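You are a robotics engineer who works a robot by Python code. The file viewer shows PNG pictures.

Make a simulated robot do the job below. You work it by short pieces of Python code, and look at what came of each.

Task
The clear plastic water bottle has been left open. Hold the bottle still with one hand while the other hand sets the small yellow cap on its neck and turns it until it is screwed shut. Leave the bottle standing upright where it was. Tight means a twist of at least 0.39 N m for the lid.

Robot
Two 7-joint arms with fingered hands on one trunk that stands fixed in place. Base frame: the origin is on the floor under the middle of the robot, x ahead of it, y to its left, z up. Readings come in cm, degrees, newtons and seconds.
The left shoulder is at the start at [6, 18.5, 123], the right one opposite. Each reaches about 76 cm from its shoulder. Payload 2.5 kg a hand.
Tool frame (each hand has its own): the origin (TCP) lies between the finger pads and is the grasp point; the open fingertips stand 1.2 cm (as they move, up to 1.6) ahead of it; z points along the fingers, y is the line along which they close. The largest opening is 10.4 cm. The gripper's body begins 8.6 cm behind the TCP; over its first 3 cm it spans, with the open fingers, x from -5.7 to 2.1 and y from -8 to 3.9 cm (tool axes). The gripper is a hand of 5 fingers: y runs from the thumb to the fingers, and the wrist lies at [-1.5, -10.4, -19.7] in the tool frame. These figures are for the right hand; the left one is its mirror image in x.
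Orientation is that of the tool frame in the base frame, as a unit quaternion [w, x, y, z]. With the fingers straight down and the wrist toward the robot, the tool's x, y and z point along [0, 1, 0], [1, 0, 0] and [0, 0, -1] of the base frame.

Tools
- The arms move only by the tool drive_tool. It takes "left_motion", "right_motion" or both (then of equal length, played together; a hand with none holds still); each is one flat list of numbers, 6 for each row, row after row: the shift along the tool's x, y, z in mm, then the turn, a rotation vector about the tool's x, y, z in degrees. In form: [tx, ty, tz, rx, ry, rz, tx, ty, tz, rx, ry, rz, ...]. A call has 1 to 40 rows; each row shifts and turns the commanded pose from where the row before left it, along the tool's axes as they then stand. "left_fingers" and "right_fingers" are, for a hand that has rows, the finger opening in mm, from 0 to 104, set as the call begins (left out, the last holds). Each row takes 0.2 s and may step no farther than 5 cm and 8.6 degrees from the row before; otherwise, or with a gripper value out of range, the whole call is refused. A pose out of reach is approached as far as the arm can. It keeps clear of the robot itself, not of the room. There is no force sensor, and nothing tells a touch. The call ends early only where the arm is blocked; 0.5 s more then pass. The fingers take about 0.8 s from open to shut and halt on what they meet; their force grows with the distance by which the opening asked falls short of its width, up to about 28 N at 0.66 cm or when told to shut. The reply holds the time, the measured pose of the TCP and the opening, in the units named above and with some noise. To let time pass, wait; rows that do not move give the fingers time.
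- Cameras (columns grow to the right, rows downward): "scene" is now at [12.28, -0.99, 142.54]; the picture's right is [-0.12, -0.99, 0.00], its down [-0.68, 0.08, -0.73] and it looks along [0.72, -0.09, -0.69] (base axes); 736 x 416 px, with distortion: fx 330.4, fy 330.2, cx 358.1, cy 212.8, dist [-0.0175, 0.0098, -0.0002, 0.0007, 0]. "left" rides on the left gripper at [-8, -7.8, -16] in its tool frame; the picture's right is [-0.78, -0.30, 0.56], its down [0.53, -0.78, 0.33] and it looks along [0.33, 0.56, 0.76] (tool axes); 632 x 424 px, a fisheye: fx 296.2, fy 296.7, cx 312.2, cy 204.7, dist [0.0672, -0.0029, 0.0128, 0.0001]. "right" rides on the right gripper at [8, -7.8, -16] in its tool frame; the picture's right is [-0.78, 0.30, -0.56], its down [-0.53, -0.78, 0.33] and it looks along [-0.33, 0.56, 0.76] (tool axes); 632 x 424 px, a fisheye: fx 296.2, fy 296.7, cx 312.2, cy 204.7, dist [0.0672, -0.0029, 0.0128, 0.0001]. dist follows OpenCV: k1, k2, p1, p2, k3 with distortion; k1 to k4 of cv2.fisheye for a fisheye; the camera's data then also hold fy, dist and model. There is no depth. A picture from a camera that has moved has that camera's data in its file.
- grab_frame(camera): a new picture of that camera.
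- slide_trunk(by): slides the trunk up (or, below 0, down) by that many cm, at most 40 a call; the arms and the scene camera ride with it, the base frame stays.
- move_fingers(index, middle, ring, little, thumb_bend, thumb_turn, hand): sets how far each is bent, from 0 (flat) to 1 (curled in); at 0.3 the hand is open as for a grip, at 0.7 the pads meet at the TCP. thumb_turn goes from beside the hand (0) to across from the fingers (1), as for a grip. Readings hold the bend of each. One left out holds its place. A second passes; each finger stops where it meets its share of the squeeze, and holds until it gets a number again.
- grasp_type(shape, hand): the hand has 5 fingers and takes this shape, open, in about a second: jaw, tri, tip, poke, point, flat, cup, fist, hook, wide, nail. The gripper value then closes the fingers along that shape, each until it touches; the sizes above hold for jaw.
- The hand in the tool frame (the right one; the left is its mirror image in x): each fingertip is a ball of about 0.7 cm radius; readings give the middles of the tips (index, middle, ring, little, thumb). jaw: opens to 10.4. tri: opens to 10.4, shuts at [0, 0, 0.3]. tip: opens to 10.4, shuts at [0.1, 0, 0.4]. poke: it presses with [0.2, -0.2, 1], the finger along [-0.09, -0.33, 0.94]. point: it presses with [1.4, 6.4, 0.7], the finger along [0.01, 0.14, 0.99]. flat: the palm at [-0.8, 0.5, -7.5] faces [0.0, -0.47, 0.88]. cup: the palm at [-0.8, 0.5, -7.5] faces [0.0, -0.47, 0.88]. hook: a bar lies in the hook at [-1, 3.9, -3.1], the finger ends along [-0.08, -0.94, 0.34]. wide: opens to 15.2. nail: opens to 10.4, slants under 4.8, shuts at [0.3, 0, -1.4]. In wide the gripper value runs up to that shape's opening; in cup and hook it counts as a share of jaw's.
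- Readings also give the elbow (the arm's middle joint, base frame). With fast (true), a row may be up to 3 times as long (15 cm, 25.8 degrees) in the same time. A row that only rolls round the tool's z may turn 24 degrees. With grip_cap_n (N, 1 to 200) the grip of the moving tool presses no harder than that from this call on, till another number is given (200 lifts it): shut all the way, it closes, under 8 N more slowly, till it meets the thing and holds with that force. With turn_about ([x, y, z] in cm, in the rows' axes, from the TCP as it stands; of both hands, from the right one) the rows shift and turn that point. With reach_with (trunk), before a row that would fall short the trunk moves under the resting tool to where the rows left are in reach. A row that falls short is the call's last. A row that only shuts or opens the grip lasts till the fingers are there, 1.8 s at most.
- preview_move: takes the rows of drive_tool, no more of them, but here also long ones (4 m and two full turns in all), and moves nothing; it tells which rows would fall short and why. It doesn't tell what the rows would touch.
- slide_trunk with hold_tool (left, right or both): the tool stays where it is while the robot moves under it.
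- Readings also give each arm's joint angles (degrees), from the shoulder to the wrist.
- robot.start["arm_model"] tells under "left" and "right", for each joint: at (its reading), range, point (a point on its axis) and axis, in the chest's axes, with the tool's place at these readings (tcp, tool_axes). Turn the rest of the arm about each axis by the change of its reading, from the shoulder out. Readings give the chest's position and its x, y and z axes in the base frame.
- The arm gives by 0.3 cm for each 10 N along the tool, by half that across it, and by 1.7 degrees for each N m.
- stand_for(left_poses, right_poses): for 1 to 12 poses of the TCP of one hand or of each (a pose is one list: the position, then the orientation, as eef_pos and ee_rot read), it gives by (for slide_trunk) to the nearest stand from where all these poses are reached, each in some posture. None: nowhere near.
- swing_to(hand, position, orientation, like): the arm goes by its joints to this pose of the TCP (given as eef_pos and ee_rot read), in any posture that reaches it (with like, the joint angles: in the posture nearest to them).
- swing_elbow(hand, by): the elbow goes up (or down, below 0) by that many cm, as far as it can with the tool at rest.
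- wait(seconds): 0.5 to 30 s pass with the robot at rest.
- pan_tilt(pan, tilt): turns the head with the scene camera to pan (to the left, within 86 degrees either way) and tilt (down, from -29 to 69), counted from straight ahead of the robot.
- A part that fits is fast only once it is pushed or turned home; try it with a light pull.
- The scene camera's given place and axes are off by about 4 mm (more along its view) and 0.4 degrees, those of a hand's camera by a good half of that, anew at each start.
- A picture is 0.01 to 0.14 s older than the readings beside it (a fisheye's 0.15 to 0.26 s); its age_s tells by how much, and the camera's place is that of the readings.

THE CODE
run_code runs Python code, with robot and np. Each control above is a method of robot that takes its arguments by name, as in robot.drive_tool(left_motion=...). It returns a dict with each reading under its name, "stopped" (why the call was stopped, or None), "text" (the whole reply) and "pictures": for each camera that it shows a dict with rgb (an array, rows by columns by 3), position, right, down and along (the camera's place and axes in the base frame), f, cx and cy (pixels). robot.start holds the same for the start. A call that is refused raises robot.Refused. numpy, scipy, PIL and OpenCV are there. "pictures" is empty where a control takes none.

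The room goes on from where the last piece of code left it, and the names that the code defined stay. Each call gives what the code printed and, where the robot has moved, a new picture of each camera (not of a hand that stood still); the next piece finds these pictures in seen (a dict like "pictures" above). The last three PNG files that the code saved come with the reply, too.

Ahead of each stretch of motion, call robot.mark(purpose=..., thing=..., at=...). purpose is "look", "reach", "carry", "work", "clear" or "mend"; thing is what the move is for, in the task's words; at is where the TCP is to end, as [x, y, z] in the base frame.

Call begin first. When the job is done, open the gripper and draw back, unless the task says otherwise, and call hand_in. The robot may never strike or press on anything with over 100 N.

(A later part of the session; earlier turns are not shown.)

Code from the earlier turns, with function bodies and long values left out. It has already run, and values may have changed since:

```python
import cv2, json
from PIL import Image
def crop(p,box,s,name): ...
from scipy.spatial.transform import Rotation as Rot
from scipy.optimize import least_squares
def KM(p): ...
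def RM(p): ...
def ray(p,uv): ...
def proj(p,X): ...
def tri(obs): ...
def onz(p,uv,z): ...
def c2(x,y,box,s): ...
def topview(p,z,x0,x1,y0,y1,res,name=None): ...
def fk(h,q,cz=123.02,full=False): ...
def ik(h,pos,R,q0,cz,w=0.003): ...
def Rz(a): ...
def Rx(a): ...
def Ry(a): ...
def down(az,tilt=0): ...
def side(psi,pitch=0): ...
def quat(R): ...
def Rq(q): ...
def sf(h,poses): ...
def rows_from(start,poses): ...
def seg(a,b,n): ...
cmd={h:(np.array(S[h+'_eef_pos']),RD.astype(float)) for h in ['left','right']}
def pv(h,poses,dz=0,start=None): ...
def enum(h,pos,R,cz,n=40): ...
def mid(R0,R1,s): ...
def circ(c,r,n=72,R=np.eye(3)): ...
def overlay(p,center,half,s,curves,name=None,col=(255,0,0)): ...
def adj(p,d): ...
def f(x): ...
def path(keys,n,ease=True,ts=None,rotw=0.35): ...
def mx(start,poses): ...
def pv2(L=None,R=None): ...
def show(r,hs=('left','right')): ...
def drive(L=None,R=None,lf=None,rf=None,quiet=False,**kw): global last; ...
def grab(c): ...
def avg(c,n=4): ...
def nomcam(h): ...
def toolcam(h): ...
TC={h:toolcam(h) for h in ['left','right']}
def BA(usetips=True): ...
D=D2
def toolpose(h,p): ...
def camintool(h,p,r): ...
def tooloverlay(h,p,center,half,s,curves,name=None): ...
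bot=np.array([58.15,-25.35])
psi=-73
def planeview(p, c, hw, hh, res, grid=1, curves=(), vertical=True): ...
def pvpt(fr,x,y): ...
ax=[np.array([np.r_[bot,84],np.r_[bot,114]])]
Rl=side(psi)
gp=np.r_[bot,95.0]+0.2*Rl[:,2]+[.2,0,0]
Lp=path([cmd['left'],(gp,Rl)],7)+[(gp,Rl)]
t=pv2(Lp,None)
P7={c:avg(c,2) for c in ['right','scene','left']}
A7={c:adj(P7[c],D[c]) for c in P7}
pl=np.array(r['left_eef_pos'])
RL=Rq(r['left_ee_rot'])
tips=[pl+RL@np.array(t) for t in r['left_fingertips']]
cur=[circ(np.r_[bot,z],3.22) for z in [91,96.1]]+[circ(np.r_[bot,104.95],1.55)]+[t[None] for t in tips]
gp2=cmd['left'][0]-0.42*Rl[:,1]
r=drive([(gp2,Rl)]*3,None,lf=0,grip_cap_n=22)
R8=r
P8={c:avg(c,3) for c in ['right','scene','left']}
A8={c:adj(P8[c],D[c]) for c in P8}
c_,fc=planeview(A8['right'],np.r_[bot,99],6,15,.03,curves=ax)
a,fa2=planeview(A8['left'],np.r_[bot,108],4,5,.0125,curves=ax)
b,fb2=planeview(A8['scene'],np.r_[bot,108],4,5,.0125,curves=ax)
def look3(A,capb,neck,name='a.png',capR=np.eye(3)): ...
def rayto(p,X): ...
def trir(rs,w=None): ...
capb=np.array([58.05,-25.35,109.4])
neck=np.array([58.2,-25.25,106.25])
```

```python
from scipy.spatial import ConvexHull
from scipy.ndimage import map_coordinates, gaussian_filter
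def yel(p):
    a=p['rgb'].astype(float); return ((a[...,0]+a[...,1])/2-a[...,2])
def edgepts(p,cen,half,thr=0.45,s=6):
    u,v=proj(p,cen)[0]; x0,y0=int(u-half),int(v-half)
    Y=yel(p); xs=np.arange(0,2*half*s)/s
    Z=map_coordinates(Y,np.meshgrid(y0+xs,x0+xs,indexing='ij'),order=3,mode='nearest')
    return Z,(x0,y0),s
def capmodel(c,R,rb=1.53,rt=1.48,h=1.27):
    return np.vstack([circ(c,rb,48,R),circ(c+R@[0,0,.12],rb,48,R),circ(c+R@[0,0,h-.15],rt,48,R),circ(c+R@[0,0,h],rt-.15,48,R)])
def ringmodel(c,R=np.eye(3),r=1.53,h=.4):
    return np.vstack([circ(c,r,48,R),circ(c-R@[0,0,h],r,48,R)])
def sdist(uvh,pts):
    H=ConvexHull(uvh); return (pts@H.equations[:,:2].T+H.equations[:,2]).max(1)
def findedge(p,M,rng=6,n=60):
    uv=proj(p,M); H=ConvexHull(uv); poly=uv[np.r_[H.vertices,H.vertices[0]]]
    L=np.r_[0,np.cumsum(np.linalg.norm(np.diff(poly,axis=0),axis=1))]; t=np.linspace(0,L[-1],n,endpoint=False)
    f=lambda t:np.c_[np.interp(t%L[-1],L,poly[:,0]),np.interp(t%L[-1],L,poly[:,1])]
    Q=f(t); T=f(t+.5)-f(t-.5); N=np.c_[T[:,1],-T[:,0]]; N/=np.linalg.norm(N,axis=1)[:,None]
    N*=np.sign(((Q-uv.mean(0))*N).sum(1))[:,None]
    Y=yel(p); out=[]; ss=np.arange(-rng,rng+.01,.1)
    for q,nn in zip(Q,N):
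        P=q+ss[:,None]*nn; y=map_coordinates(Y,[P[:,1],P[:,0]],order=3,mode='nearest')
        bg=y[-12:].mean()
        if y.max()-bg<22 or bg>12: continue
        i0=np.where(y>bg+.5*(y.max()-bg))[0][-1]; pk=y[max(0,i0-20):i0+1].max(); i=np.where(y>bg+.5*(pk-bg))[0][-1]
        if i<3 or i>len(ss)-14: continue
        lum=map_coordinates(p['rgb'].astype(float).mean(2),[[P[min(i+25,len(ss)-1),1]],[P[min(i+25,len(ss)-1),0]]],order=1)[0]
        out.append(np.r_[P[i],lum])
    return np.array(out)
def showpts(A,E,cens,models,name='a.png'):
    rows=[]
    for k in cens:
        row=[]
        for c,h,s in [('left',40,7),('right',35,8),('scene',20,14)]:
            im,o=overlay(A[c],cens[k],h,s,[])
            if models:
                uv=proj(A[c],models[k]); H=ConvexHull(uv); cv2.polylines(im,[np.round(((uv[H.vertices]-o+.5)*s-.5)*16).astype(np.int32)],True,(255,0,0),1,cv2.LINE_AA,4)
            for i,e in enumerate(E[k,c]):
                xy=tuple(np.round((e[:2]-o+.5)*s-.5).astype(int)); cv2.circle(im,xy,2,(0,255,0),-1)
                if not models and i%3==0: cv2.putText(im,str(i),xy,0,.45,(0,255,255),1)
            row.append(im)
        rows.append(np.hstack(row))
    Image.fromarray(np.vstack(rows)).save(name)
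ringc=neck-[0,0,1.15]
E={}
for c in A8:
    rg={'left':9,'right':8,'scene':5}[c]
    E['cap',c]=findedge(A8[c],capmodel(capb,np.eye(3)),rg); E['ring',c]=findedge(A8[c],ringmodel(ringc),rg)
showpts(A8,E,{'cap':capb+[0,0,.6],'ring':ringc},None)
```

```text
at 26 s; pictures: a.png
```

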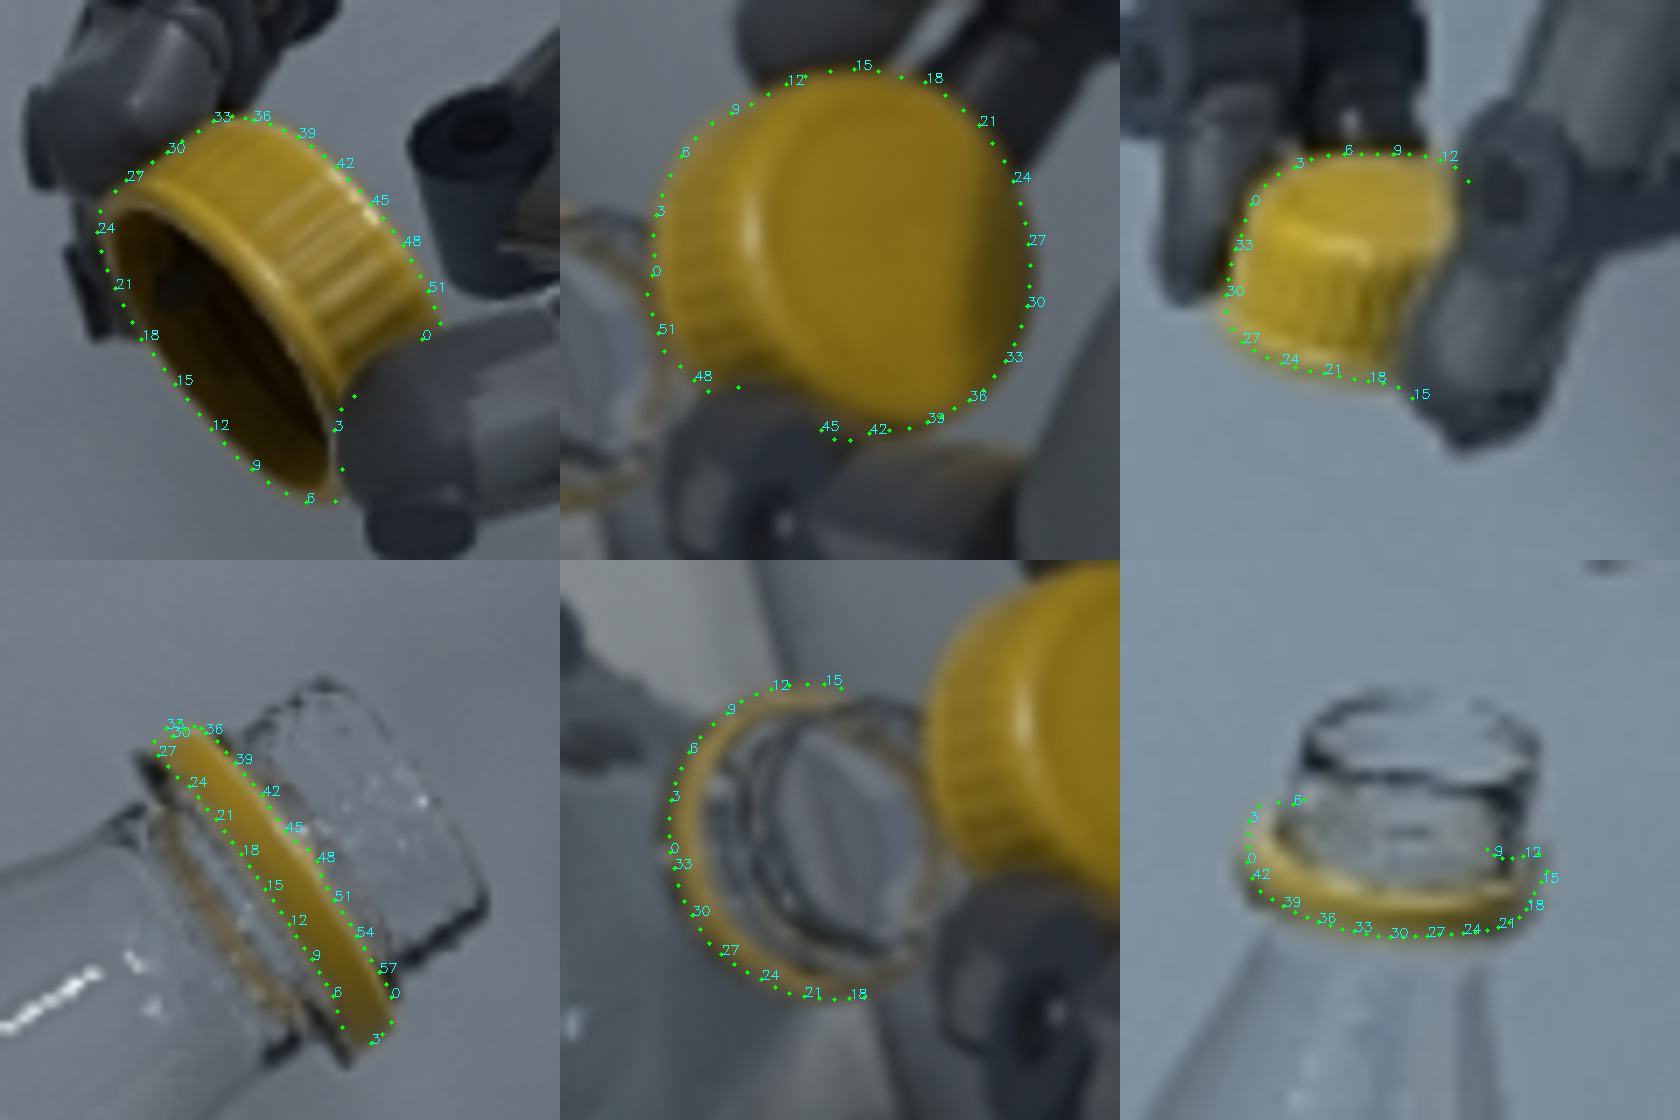

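```python
keep={('cap','left'):list(range(5,26))+list(range(32,52)),('cap','right'):list(range(0,42))+list(range(48,53)),('cap','scene'):list(range(0,12))+list(range(17,35)),
('ring','left'):list(range(0,4))+list(range(28,60)),('ring','right'):list(range(0,15))+list(range(18,34)),('ring','scene'):list(range(0,4))+list(range(15,43))}
E2={k:E[k][[i for i in keep[k] if i<len(E[k])]] for k in keep}
def fit(A,E2,capb,ringc,tiltsig=10):
    cs=list(A)
    def un(x):
        return x[0:3],Rot.from_rotvec(np.radians([x[3],x[4],0])).as_matrix(),x[5:8],x[8:13],{c:x[13+6*i:19+6*i] for i,c in enumerate(cs)},x[13+6*len(cs):]
    def f(x):
        cb,R,rc,g,dd,bias=un(x); r=[(g-[1.53,1.48,1.27,1.53,.4])/.05,x[3:5]/tiltsig,bias/.4]
        for i,c in enumerate(cs):
            q=adj(A[c],dd[c]); r.append(dd[c]/[.2,.2,.2,.2,.2,.2])
            if ('cap',c) in E2: r.append((sdist(proj(q,capmodel(cb,R,*g[:3])),E2['cap',c][:,:2])-bias[i])/.6)
            if ('ring',c) in E2: r.append((sdist(proj(q,ringmodel(rc,np.eye(3),*g[3:])),E2['ring',c][:,:2])-bias[i])/.6)
        return np.concatenate(r)
    r=least_squares(f,np.r_[capb,0,0,ringc,1.53,1.48,1.27,1.53,.4,np.zeros(7*len(cs))],loss='soft_l1')
    cb,R,rc,g,dd,bias=un(r.x); C=np.linalg.inv(r.jac.T@r.jac); J=np.zeros((3,len(r.x))); J[:,0:3]=np.eye(3); J[:,5:8]=-np.eye(3)
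    print('cap',cb,'tilt',r.x[3:5],'+-',np.sqrt(np.diag(C))[3:5],'ring',rc,'diff',cb-rc,'+-',np.sqrt(np.diag(J@C@J.T)),'g',g,'bias',bias,'cost',r.cost); print(dd)
    return cb,R,rc,g,{c:adj(A[c],dd[c]) for c in cs},dd
cb,cR,rc,g,B8,dd8=fit(A8,E2,capb,ringc)
showpts(B8,E2,{'cap':cb+[0,0,.6],'ring':rc},{'cap':capmodel(cb,cR,*g[:3]),'ring':ringmodel(rc,np.eye(3),*g[3:])})
pR=np.array(R8['right_eef_pos']); RRr=Rq(R8['right_ee_rot']); print('cap bottom in tool',RRr.T@(cb-pR))
```

```text
cap [ 58.27 -25.46 109.31] tilt [-1.52  0.85] +- [0.77 0.68] ring [ 58.18 -25.26 105.01] diff [ 0.09 -0.2   4.3 ] +- [0.04 0.04 0.06] g [1.51 1.48 1.31 1.53 0.42] bias [0.21 0.03 0.22] cost 24.82334521974462
{'right': array([ 0.09,  0.07, -0.09, -0.1 ,  0.01, -0.04]), 'scene': array([ 0.08,  0.07,  0.06, -0.06,  0.08,  0.01]), 'left': array([-0.12, -0.17, -0.02,  0.13, -0.02,  0.22])}
cap bottom in tool [-0.16  0.07  1.1 ]
at 26 s; pictures: a.png
```

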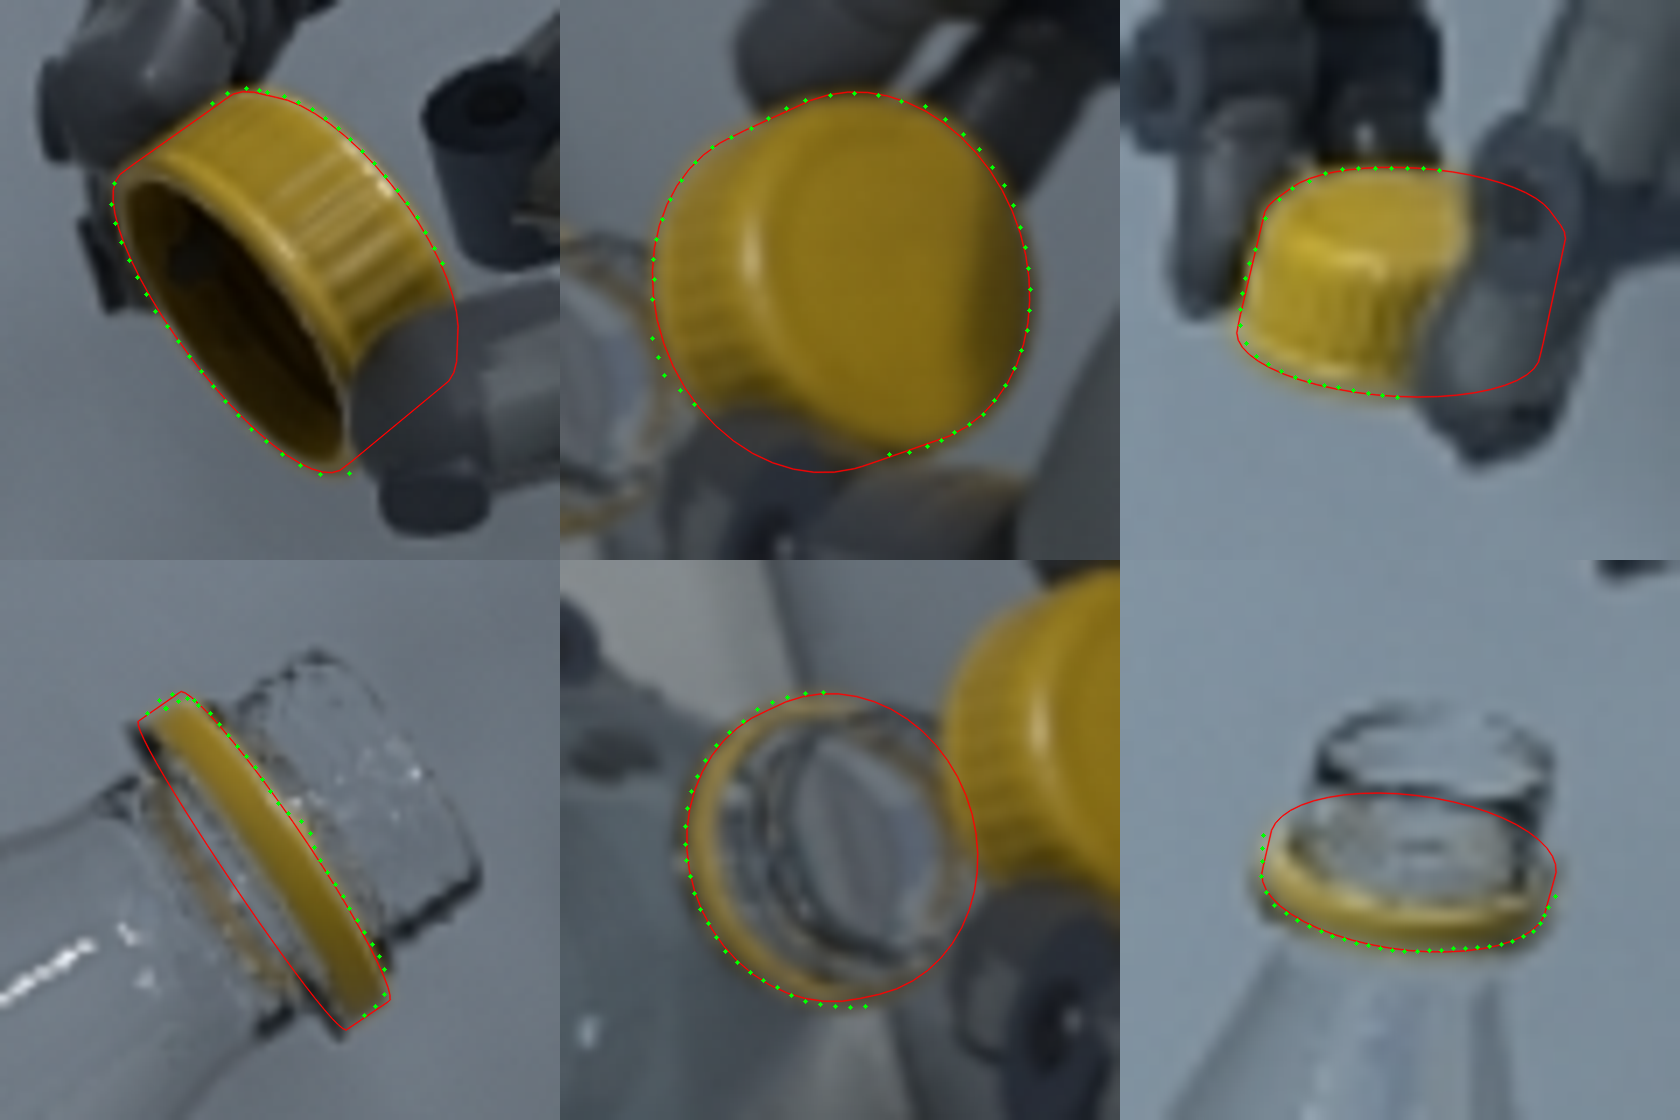

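```python
capT=np.array([-0.16,0.0,1.1])
p0,R0=cmd['right']; cw=p0+R0@capT
Rn=Rot.from_rotvec(np.radians([0.8,-0.4,0])).as_matrix()@R0
cw2=cw+np.array([-0.09,0.2,-2.85]); pn=cw2-Rn@capT
robot.mark(purpose='carry',thing='small yellow cap onto the bottle neck',at=list(map(float,pn-[0,0,1.1])))
r=drive(None,path([cmd['right'],(pn,Rn)],5)+[(pn,Rn)]*2); show(r,['left']); R9=r
P9={c:avg(c,3) for c in ['right','scene','left']}
A9={c:adj(adj(P9[c],D[c]),dd8[c]) for c in P9}
cb9=cb+[-0.09,0.2,-2.85]
E={}
for c in A9:
    rg={'left':5,'right':5,'scene':4}[c]
    E['cap',c]=findedge(A9[c],capmodel(cb9,np.eye(3),*g[:3]),rg); E['ring',c]=findedge(A9[c],ringmodel(rc),rg)
showpts(A9,E,{'cap':cb9+[0,0,.3],'ring':rc},None)
ax2=[np.array([np.r_[rc[:2],84],np.r_[rc[:2],114]])]
a,fa2=planeview(A9['left'],np.r_[rc[:2],106],4,3.5,.0125,curves=ax2); b,fb2=planeview(A9['scene'],np.r_[rc[:2],106],4,3.5,.0125,curves=ax2)
Image.fromarray(np.hstack([a,b])).save('b.png')
```

```text
stopped None t 27.5 chest [-0.08, 0.01, 107.97]
right [ 58.09 -25.12 107.46] dp [0.04 0.05 0.01] drot [-0.17 -0.19 -0.21] w 2.31 q [108.1, 44.0, -78.2, 67.3, -99.2, 80.7, -161.3] elb [25.5, -36.03, 114.73]
   bend [0.63, 0.62, 1.0, 1.0, 0.59, 1.0] tips [[0.94, 1.57, 0.42], [-0.9, 1.69, 0.39], [-2.56, -0.4, -6.5], [-3.65, -0.55, -7.08], [-0.02, -2.21, 0.37]]
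stopped None t 27.5 chest [-0.08, 0.01, 107.97]
left [ 57.85 -25.58  95.  ] dp [-0.16  0.08  0.  ] drot [ 0.07 -0.45 -0.09] w 4.89 q [53.1, -10.5, -64.1, 59.0, -37.4, -23.0, 168.3] elb [27.42, 11.57, 92.93]
   bend [0.49, 0.49, 0.49, 0.52, 0.55, 1.0] tips [[-0.39, 3.45, 0.44], [1.16, 3.41, 0.41], [2.81, 3.48, 0.04], [4.35, 3.26, -1.19], [-0.02, -3.4, 0.36]]
at 28 s; pictures: scene, right, a.png, b.png
```

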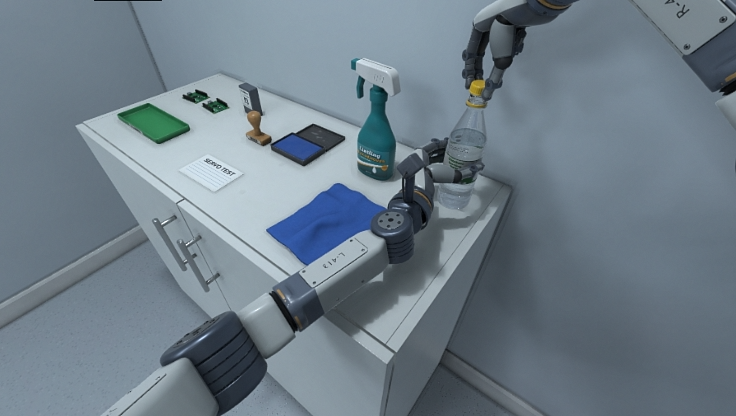

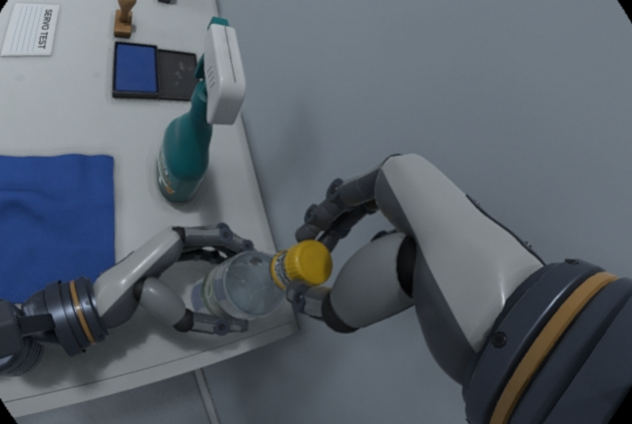

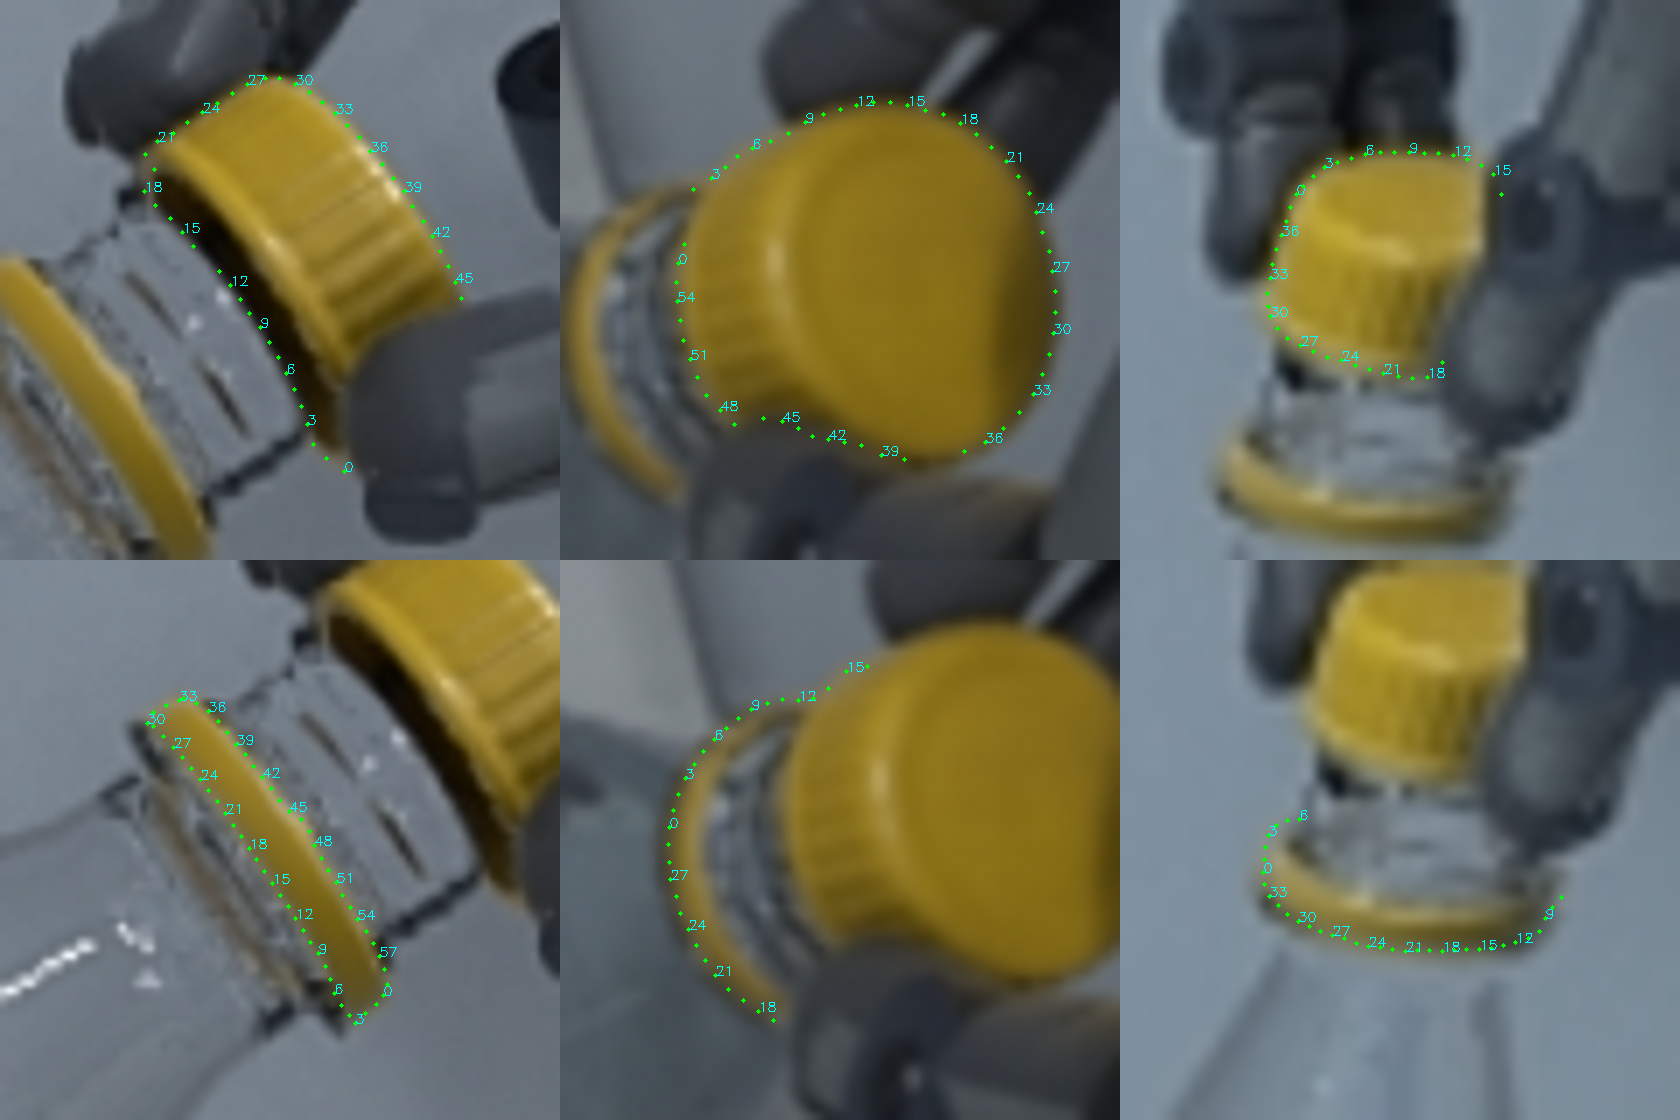

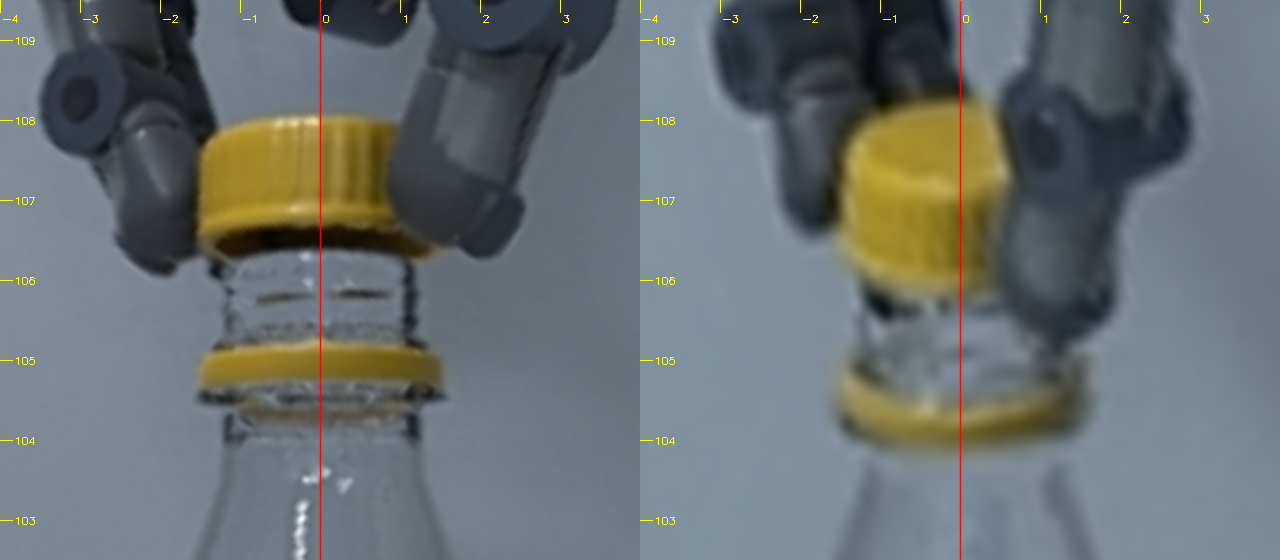

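```python
keep={('cap','left'):[0,1]+list(range(18,22))+list(range(25,46)),('cap','right'):list(range(0,2))+list(range(4,40))+list(range(47,56)),('cap','scene'):list(range(0,14))+list(range(20,38)),
('ring','left'):list(range(0,3))+list(range(31,60)),('ring','right'):list(range(0,10))+list(range(19,29)),('ring','scene'):list(range(0,4))+list(range(8,35))}
E2={k:E[k][[i for i in keep[k] if i<len(E[k])]] for k in keep}
cb9,cR9,rc9,g9,B9,dd9=fit(A9,E2,cb9,rc)
```

```text
cap [ 58.21 -25.39 106.4 ] tilt [ 0.45 -0.88] +- [0.92 0.83] ring [ 58.08 -25.25 105.  ] diff [ 0.12 -0.14  1.4 ] +- [0.03 0.04 0.04] g [1.53 1.51 1.29 1.5  0.41] bias [-0.09  0.02  0.09] cost 20.775105742687234
{'right': array([ 0.01, -0.07, -0.04, -0.03, -0.03, -0.03]), 'scene': array([ 0.02,  0.02,  0.03,  0.01,  0.02, -0.  ]), 'left': array([ 0.01,  0.05, -0.01,  0.03,  0.01,  0.14])}
at 28 s; pictures: none, as the robot has not moved
```

```python
def sideview(P,name='b.png',hh=3.5):
    A={c:adj(adj(P[c],D[c]),dd8[c]) for c in P}
    ims=[planeview(A[c],np.r_[rc[:2],106],4,hh,.0125,curves=ax2)[0] for c in ['left','scene']]
    q=adj(TC['right'],D['right']); q['rgb']=P['right']['rgb']; im=overlay(q,[0,0,.5],56,5,[])[0]
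    ims.append(cv2.resize(im,(ims[0].shape[0],)*2))
    Image.fromarray(np.hstack(ims)).save(name); return A
def snap(n=3): return {c:avg(c,n) for c in ['right','scene','left']}
p0,R0=cmd['right']
ps=[(p0+np.array(d),R0) for d in [[-.07,.08,-.1],[-.07,.08,-.4],[-.07,.08,-.7],[-.07,.08,-.95],[-.07,.08,-.95],[-.07,.08,-.95]]]
r=drive(None,ps); show(r,['left']); R10=r
P10=snap(); A10=sideview(P10)
```

```text
stopped None t 28.8 chest [-0.1, 0.01, 107.97]
right [ 57.92 -25.12 106.41] dp [-0.06 -0.03 -0.09] drot [-0.08 -0.27 -0.21] w 2.29 q [106.9, 45.3, -78.4, 69.7, -99.6, 79.7, -160.1] elb [25.56, -36.14, 114.48]
   bend [0.63, 0.62, 1.0, 1.0, 0.59, 1.0] tips [[0.94, 1.57, 0.42], [-0.9, 1.69, 0.39], [-2.56, -0.4, -6.5], [-3.65, -0.55, -7.08], [-0.02, -2.21, 0.37]]
stopped None t 28.8 chest [-0.1, 0.01, 107.97]
left [ 57.82 -25.59  95.  ] dp [-0.19  0.07  0.  ] drot [ 0.28 -0.31 -0.2 ] w 4.9 q [53.1, -10.4, -64.3, 59.1, -37.1, -23.1, 168.2] elb [27.45, 11.66, 93.0]
   bend [0.5, 0.49, 0.49, 0.52, 0.55, 1.0] tips [[-0.6, 3.46, 0.32], [1.16, 3.41, 0.41], [2.68, 3.45, -0.03], [4.19, 3.3, -1.3], [-0.03, -3.42, 0.34]]
at 29 s; pictures: scene, right, b.png
```

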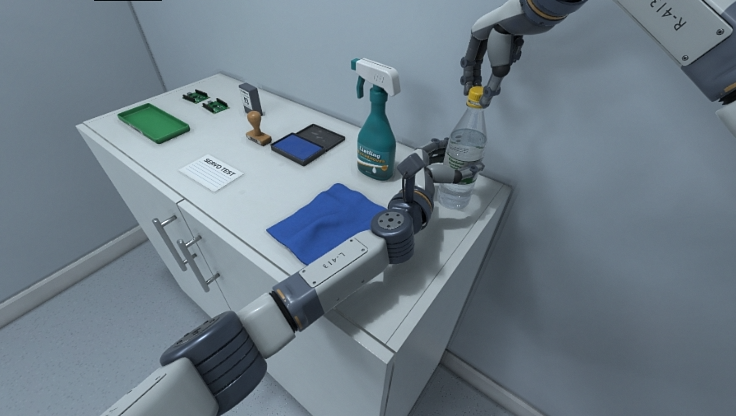

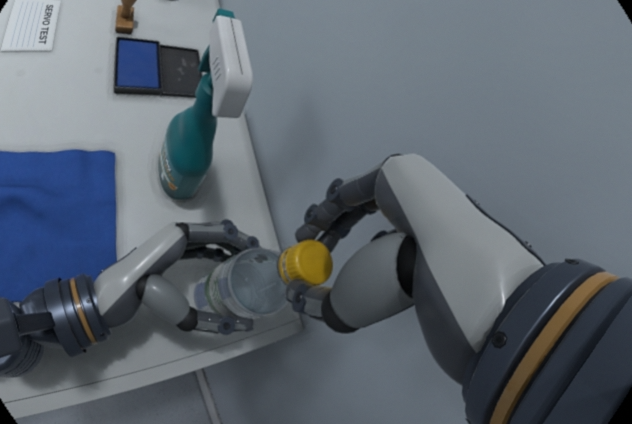

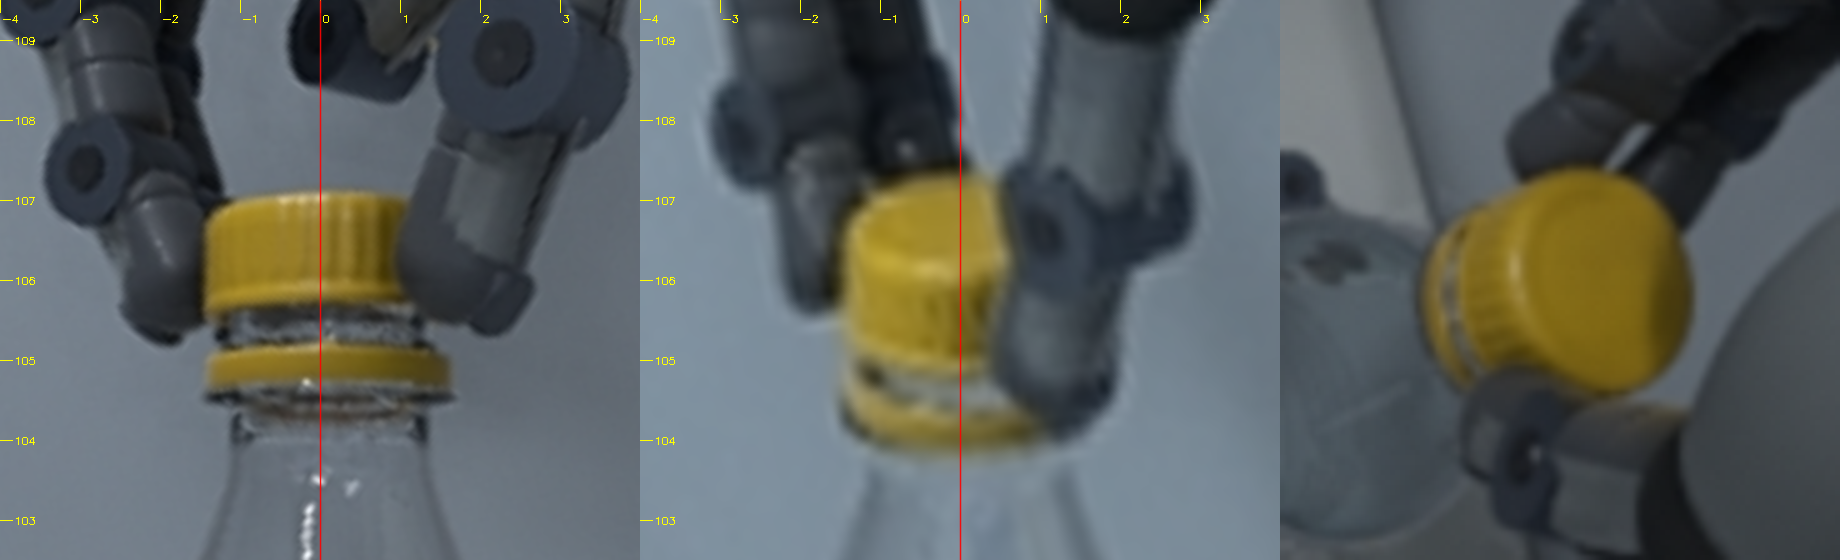

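```python
p0,R0=cmd['right']
ps=[(p0+np.array([0,0,d]),R0) for d in [-.15,-.3,-.3,-.3]]
r=drive(None,ps); show(r,['left']); R11=r
P11=snap(); A11=sideview(P11)
```

```text
stopped None t 29.7 chest [-0.12, 0.02, 107.97]
right [ 57.94 -25.22 106.49] dp [-0.04 -0.13  0.29] drot [-0.25 -0.28 -0.05] w 2.38 q [106.8, 45.4, -78.4, 69.9, -99.6, 79.5, -160.0] elb [25.16, -36.34, 114.08]
   bend [0.64, 0.63, 1.0, 1.0, 0.58, 1.0] tips [[0.72, 1.51, 0.33], [-0.9, 1.69, 0.39], [-2.56, -0.4, -6.5], [-3.65, -0.55, -7.08], [-0.02, -2.21, 0.37]]
stopped None t 29.7 chest [-0.12, 0.02, 107.97]
left [ 57.81 -25.59  95.  ] dp [-0.2   0.07  0.  ] drot [ 0.28 -0.31 -0.2 ] w 4.9 q [53.1, -10.5, -64.2, 59.0, -37.1, -23.1, 168.2] elb [27.45, 11.66, 93.0]
   bend [0.5, 0.49, 0.49, 0.52, 0.55, 1.0] tips [[-0.6, 3.46, 0.32], [1.16, 3.41, 0.41], [2.68, 3.45, -0.03], [4.19, 3.3, -1.3], [-0.03, -3.42, 0.34]]
at 30 s; pictures: scene, b.png
```

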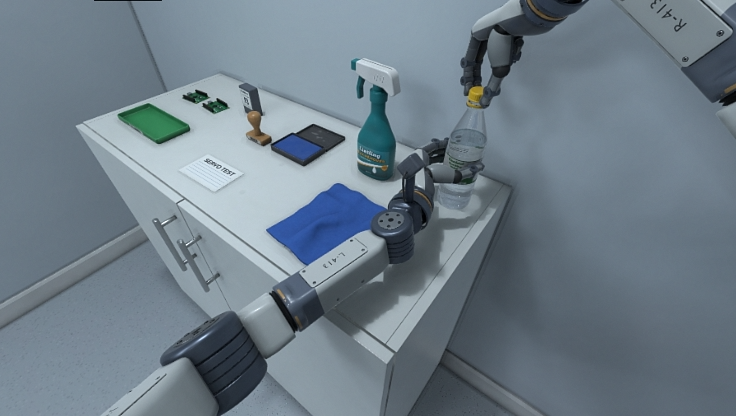

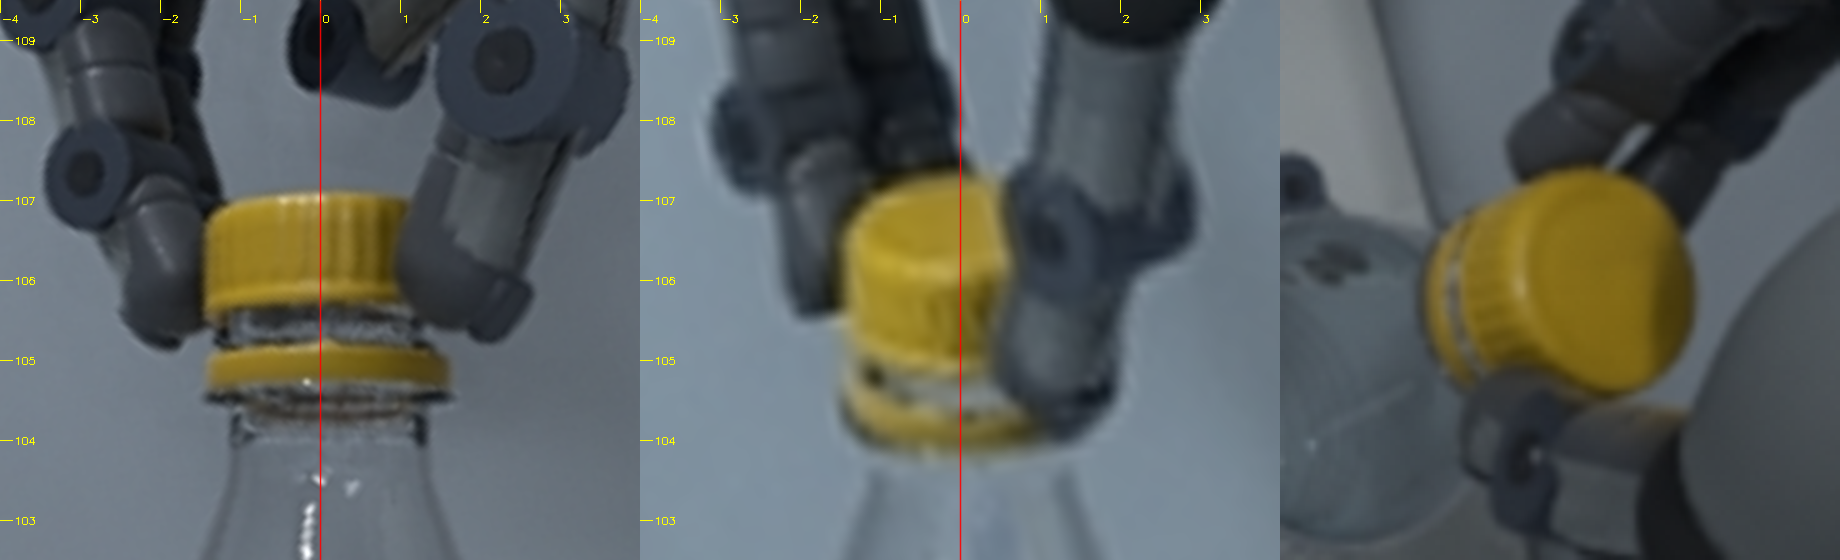

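```python
def turnposes(start,angles,cT,dz=0,axis=np.array([0,0,1.])):
    p0,R0=start; c=p0+R0@cT; out=[]
    for a in angles:
        Rr=Rot.from_rotvec(axis*np.radians(a)).as_matrix(); R=Rr@R0
        out.append((c+[0,0,dz*a/angles[-1]]-R@cT,R))
    return out
ang=-np.cumsum([4]+[8.2]*10+[4])
ps=turnposes(cmd['right'],ang,np.array([-.13,-.05,.5]),dz=0.03)
t=pv2(None,ps); print(ang[-1],t); assert 'every row' in t
robot.mark(purpose='work',thing='small yellow cap',at=list(map(float,ps[-1][0])))
r=drive(None,ps+[ps[-1]]); show(r,['left']); R12=r
P12=snap(); A12=sideview(P12)
```

```text
-90.00000000000001 every row is in reach
right fingertips at the last pose, as now bent (base frame): [[59.1, -26.7, 105.8], [57.4, -27.1, 105.8], [55.5, -25.0, 112.6], [54.3, -24.9, 113.2], [57.9, -23.1, 105.8]]
stopped None t 32.7 chest [-0.12, 0.02, 107.97]
right [ 58.02 -25.33 106.38] dp [-0.06 -0.09  0.15] drot [-0.06  0.02 -0.06] w 2.37 q [110.5, 8.1, -93.1, 25.3, -121.9, 111.7, -91.0] elb [31.45, -20.36, 117.35]
   bend [0.64, 0.62, 1.0, 1.0, 0.58, 1.0] tips [[0.84, 1.63, 0.38], [-0.9, 1.69, 0.39], [-2.56, -0.4, -6.5], [-3.65, -0.55, -7.08], [-0.02, -2.21, 0.37]]
stopped None t 32.7 chest [-0.12, 0.02, 107.97]
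left [ 57.83 -25.55  95.01] dp [-0.18  0.11  0.01] drot [ 0.2  -0.14 -0.03] w 4.89 q [53.2, -10.4, -64.2, 59.1, -36.8, -23.1, 168.2] elb [27.46, 11.81, 93.06]
   bend [0.49, 0.49, 0.49, 0.52, 0.55, 1.0] tips [[-0.6, 3.46, 0.32], [1.16, 3.41, 0.41], [2.68, 3.45, -0.03], [4.19, 3.3, -1.3], [-0.03, -3.42, 0.34]]
at 33 s; pictures: scene, right, b.png
```

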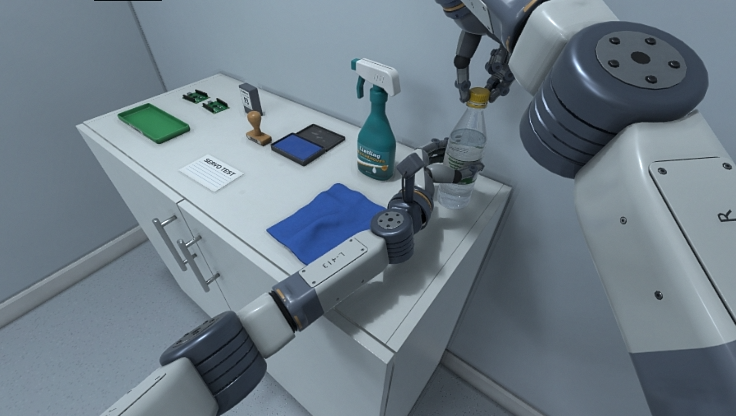

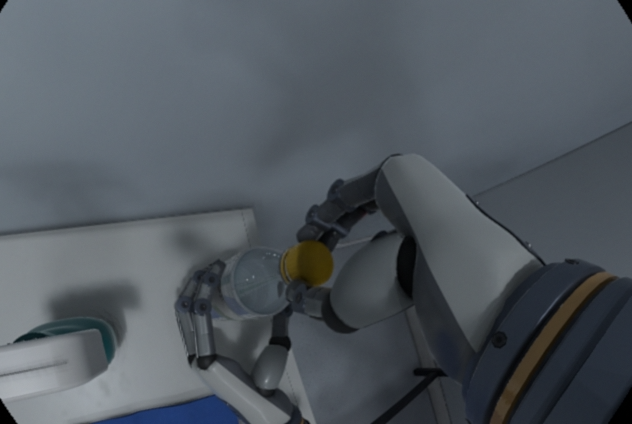

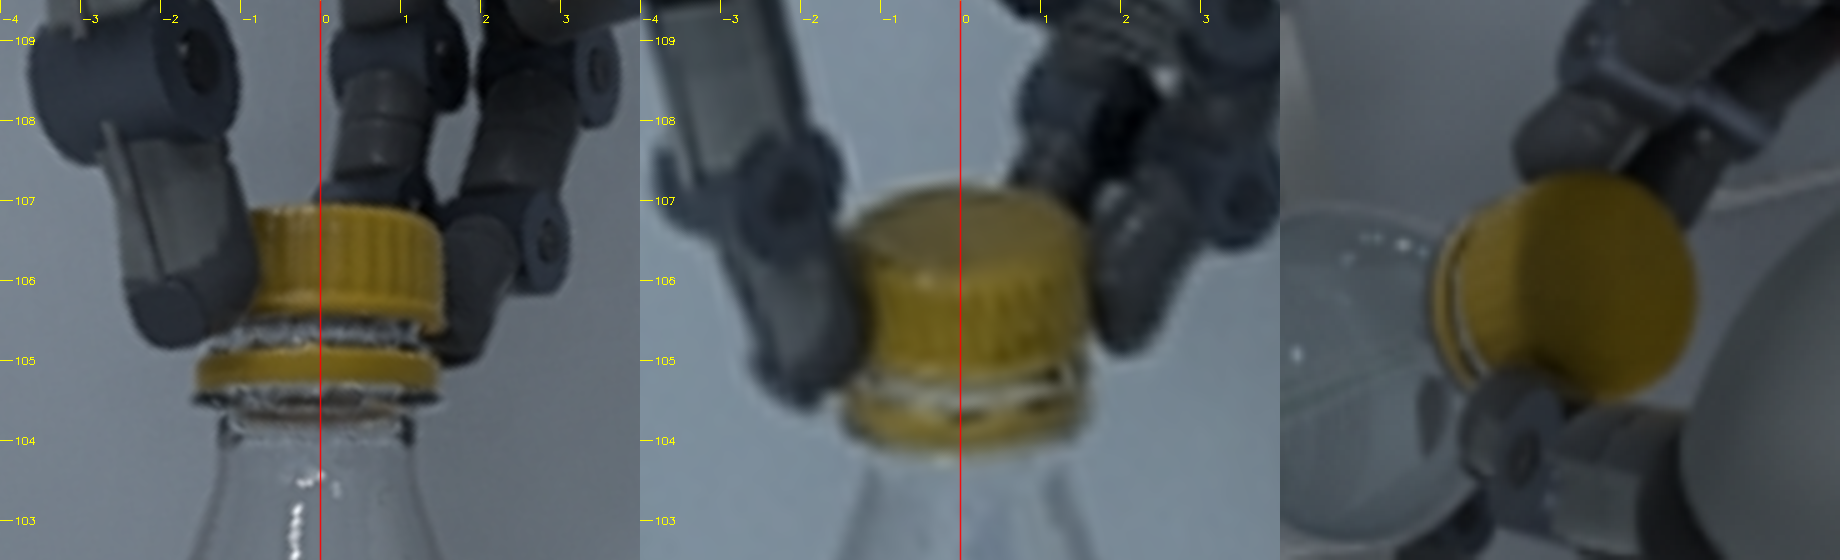

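```python
cT=np.array([-.08,-.08,.4]); axc=np.array([57.98,-25.23])
def startpose(z,az=6):
    R=down(az,1.0); p=np.r_[axc,0]-R@cT; p[2]=z; return (p,R)
def rollback(z,az=6,opening=48):
    p0,R0=cmd['right']; sp=startpose(z,az)
    tot=np.degrees(Rot.from_matrix(R0.T@sp[1]).as_rotvec())[2]
    ps=[(p0,R0)]*2+[(p0,R0@Rz(tot*s)) for s in [.1,.3,.52,.74,.93]]+[sp]
    return ps
def stroke(total=90,dz=-.15,step=8.2):
    n=int(np.ceil((total-8)/step)); ang=-np.cumsum([4]+[(total-8)/n]*n+[4])
    return turnposes(cmd['right'],ang,cT,dz=dz)
ps=rollback(106.33)
t=pv2(None,ps+turnposes(ps[-1],-np.arange(10,91,10),cT,dz=-.2)); print(t); assert 'every row' in t
robot.mark(purpose='work',thing='small yellow cap',at=list(map(float,ps[-1][0])))
r=drive(None,ps,rf=48); R13=r
P13=snap(2); A13=sideview(P13,'a.png')
```

```text
every row is in reach
right fingertips at the last pose, as now bent (base frame): [[59.1, -26.8, 105.7], [57.4, -27.1, 105.7], [55.6, -25.1, 112.6], [54.3, -25.1, 113.2], [57.9, -23.1, 105.7]]
stopped None t 35.6 chest [-0.09, 0.01, 107.97]
right [ 57.98 -25.34 106.26] dp [-0.06 -0.2  -0.07] drot [-0.03 -0.46 -0.  ] w 4.86 q [107.3, 45.0, -79.4, 68.8, -98.7, 79.2, -161.9] elb [25.35, -36.2, 114.35]
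   bend [0.51, 0.51, 0.95, 0.96, 0.51, 1.0] tips [[0.86, 3.13, 0.41], [-0.89, 3.1, 0.45], [-2.46, -0.77, -5.49], [-3.53, -0.78, -6.15], [-0.07, -3.19, 0.25]]
at 36 s; pictures: scene, right, a.png
```

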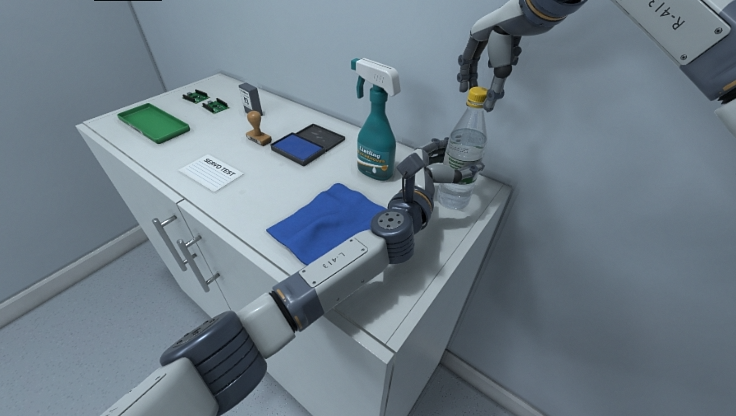

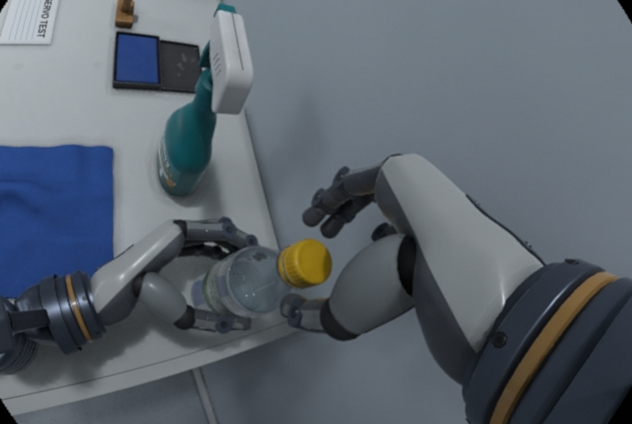

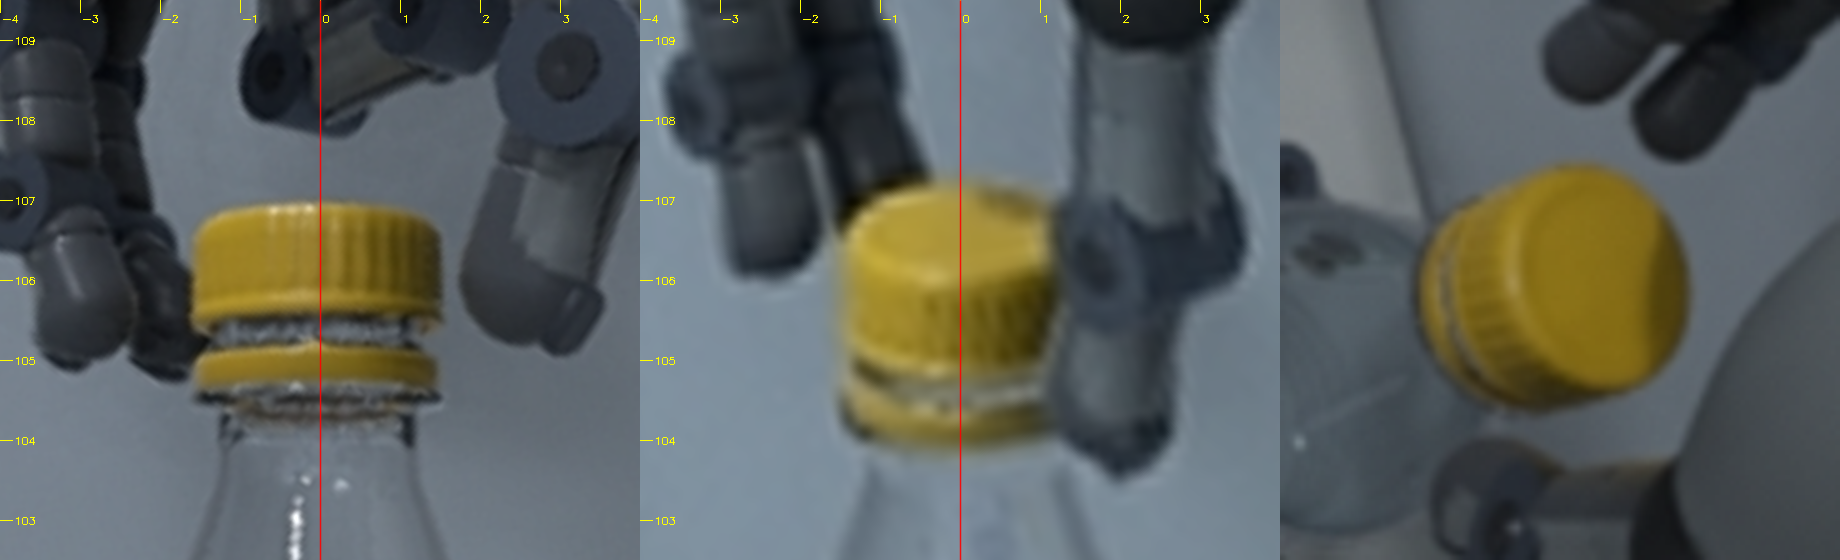

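```python
p0,R0=cmd['right']; sp=(p0+[0,.07,.03],R0)
r=drive(None,[sp],rf=0,grip_cap_n=200)
ps=stroke(90,dz=-.15)
r=drive(None,ps+[ps[-1]]); show(r,['left']); R14=r
P14=snap(3); A14=sideview(P14,'a.png')
```

```text
stopped None t 37.1 chest [-0.08, 0.01, 107.97]
right [ 58.11 -25.18 106.23] dp [ 0.07 -0.11 -0.13] drot [-0.04 -0.3  -0.16] w 2.49 q [107.3, 44.8, -79.5, 68.8, -98.9, 79.3, -161.6] elb [25.4, -36.06, 114.47]
   bend [0.63, 0.63, 0.95, 0.97, 0.57, 1.0] tips [[0.97, 1.42, 0.39], [-0.95, 1.55, 0.29], [-2.42, -0.74, -5.59], [-3.53, -0.78, -6.15], [-0.09, -2.41, 0.3]]
stopped None t 40.1 chest [-0.09, 0.01, 107.97]
right [ 58.1  -25.33 106.13] dp [ 0.03 -0.11 -0.08] drot [-0.16  0.16  0.07] w 1.89 q [110.6, 7.7, -94.2, 24.1, -120.6, 110.9, -92.9] elb [31.38, -20.09, 117.45]
   bend [0.65, 0.64, 1.0, 1.0, 0.58, 1.0] tips [[0.88, 1.42, 0.42], [-0.87, 1.6, 0.4], [-2.56, -0.36, -6.5], [-3.75, -0.51, -7.11], [0.08, -2.26, 0.25]]
stopped None t 40.1 chest [-0.09, 0.01, 107.97]
left [ 57.86 -25.54  95.  ] dp [-0.15  0.12  0.  ] drot [ 0.16 -0.32 -0.09] w 4.85 q [53.1, -10.4, -64.1, 59.1, -37.2, -23.0, 168.2] elb [27.58, 11.95, 93.16]
   bend [0.5, 0.5, 0.49, 0.53, 0.55, 1.0] tips [[-0.56, 3.31, 0.45], [1.14, 3.32, 0.4], [2.85, 3.57, 0.02], [4.32, 3.22, -1.25], [-0.03, -3.42, 0.34]]
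at 40 s; pictures: scene, right, a.png
```

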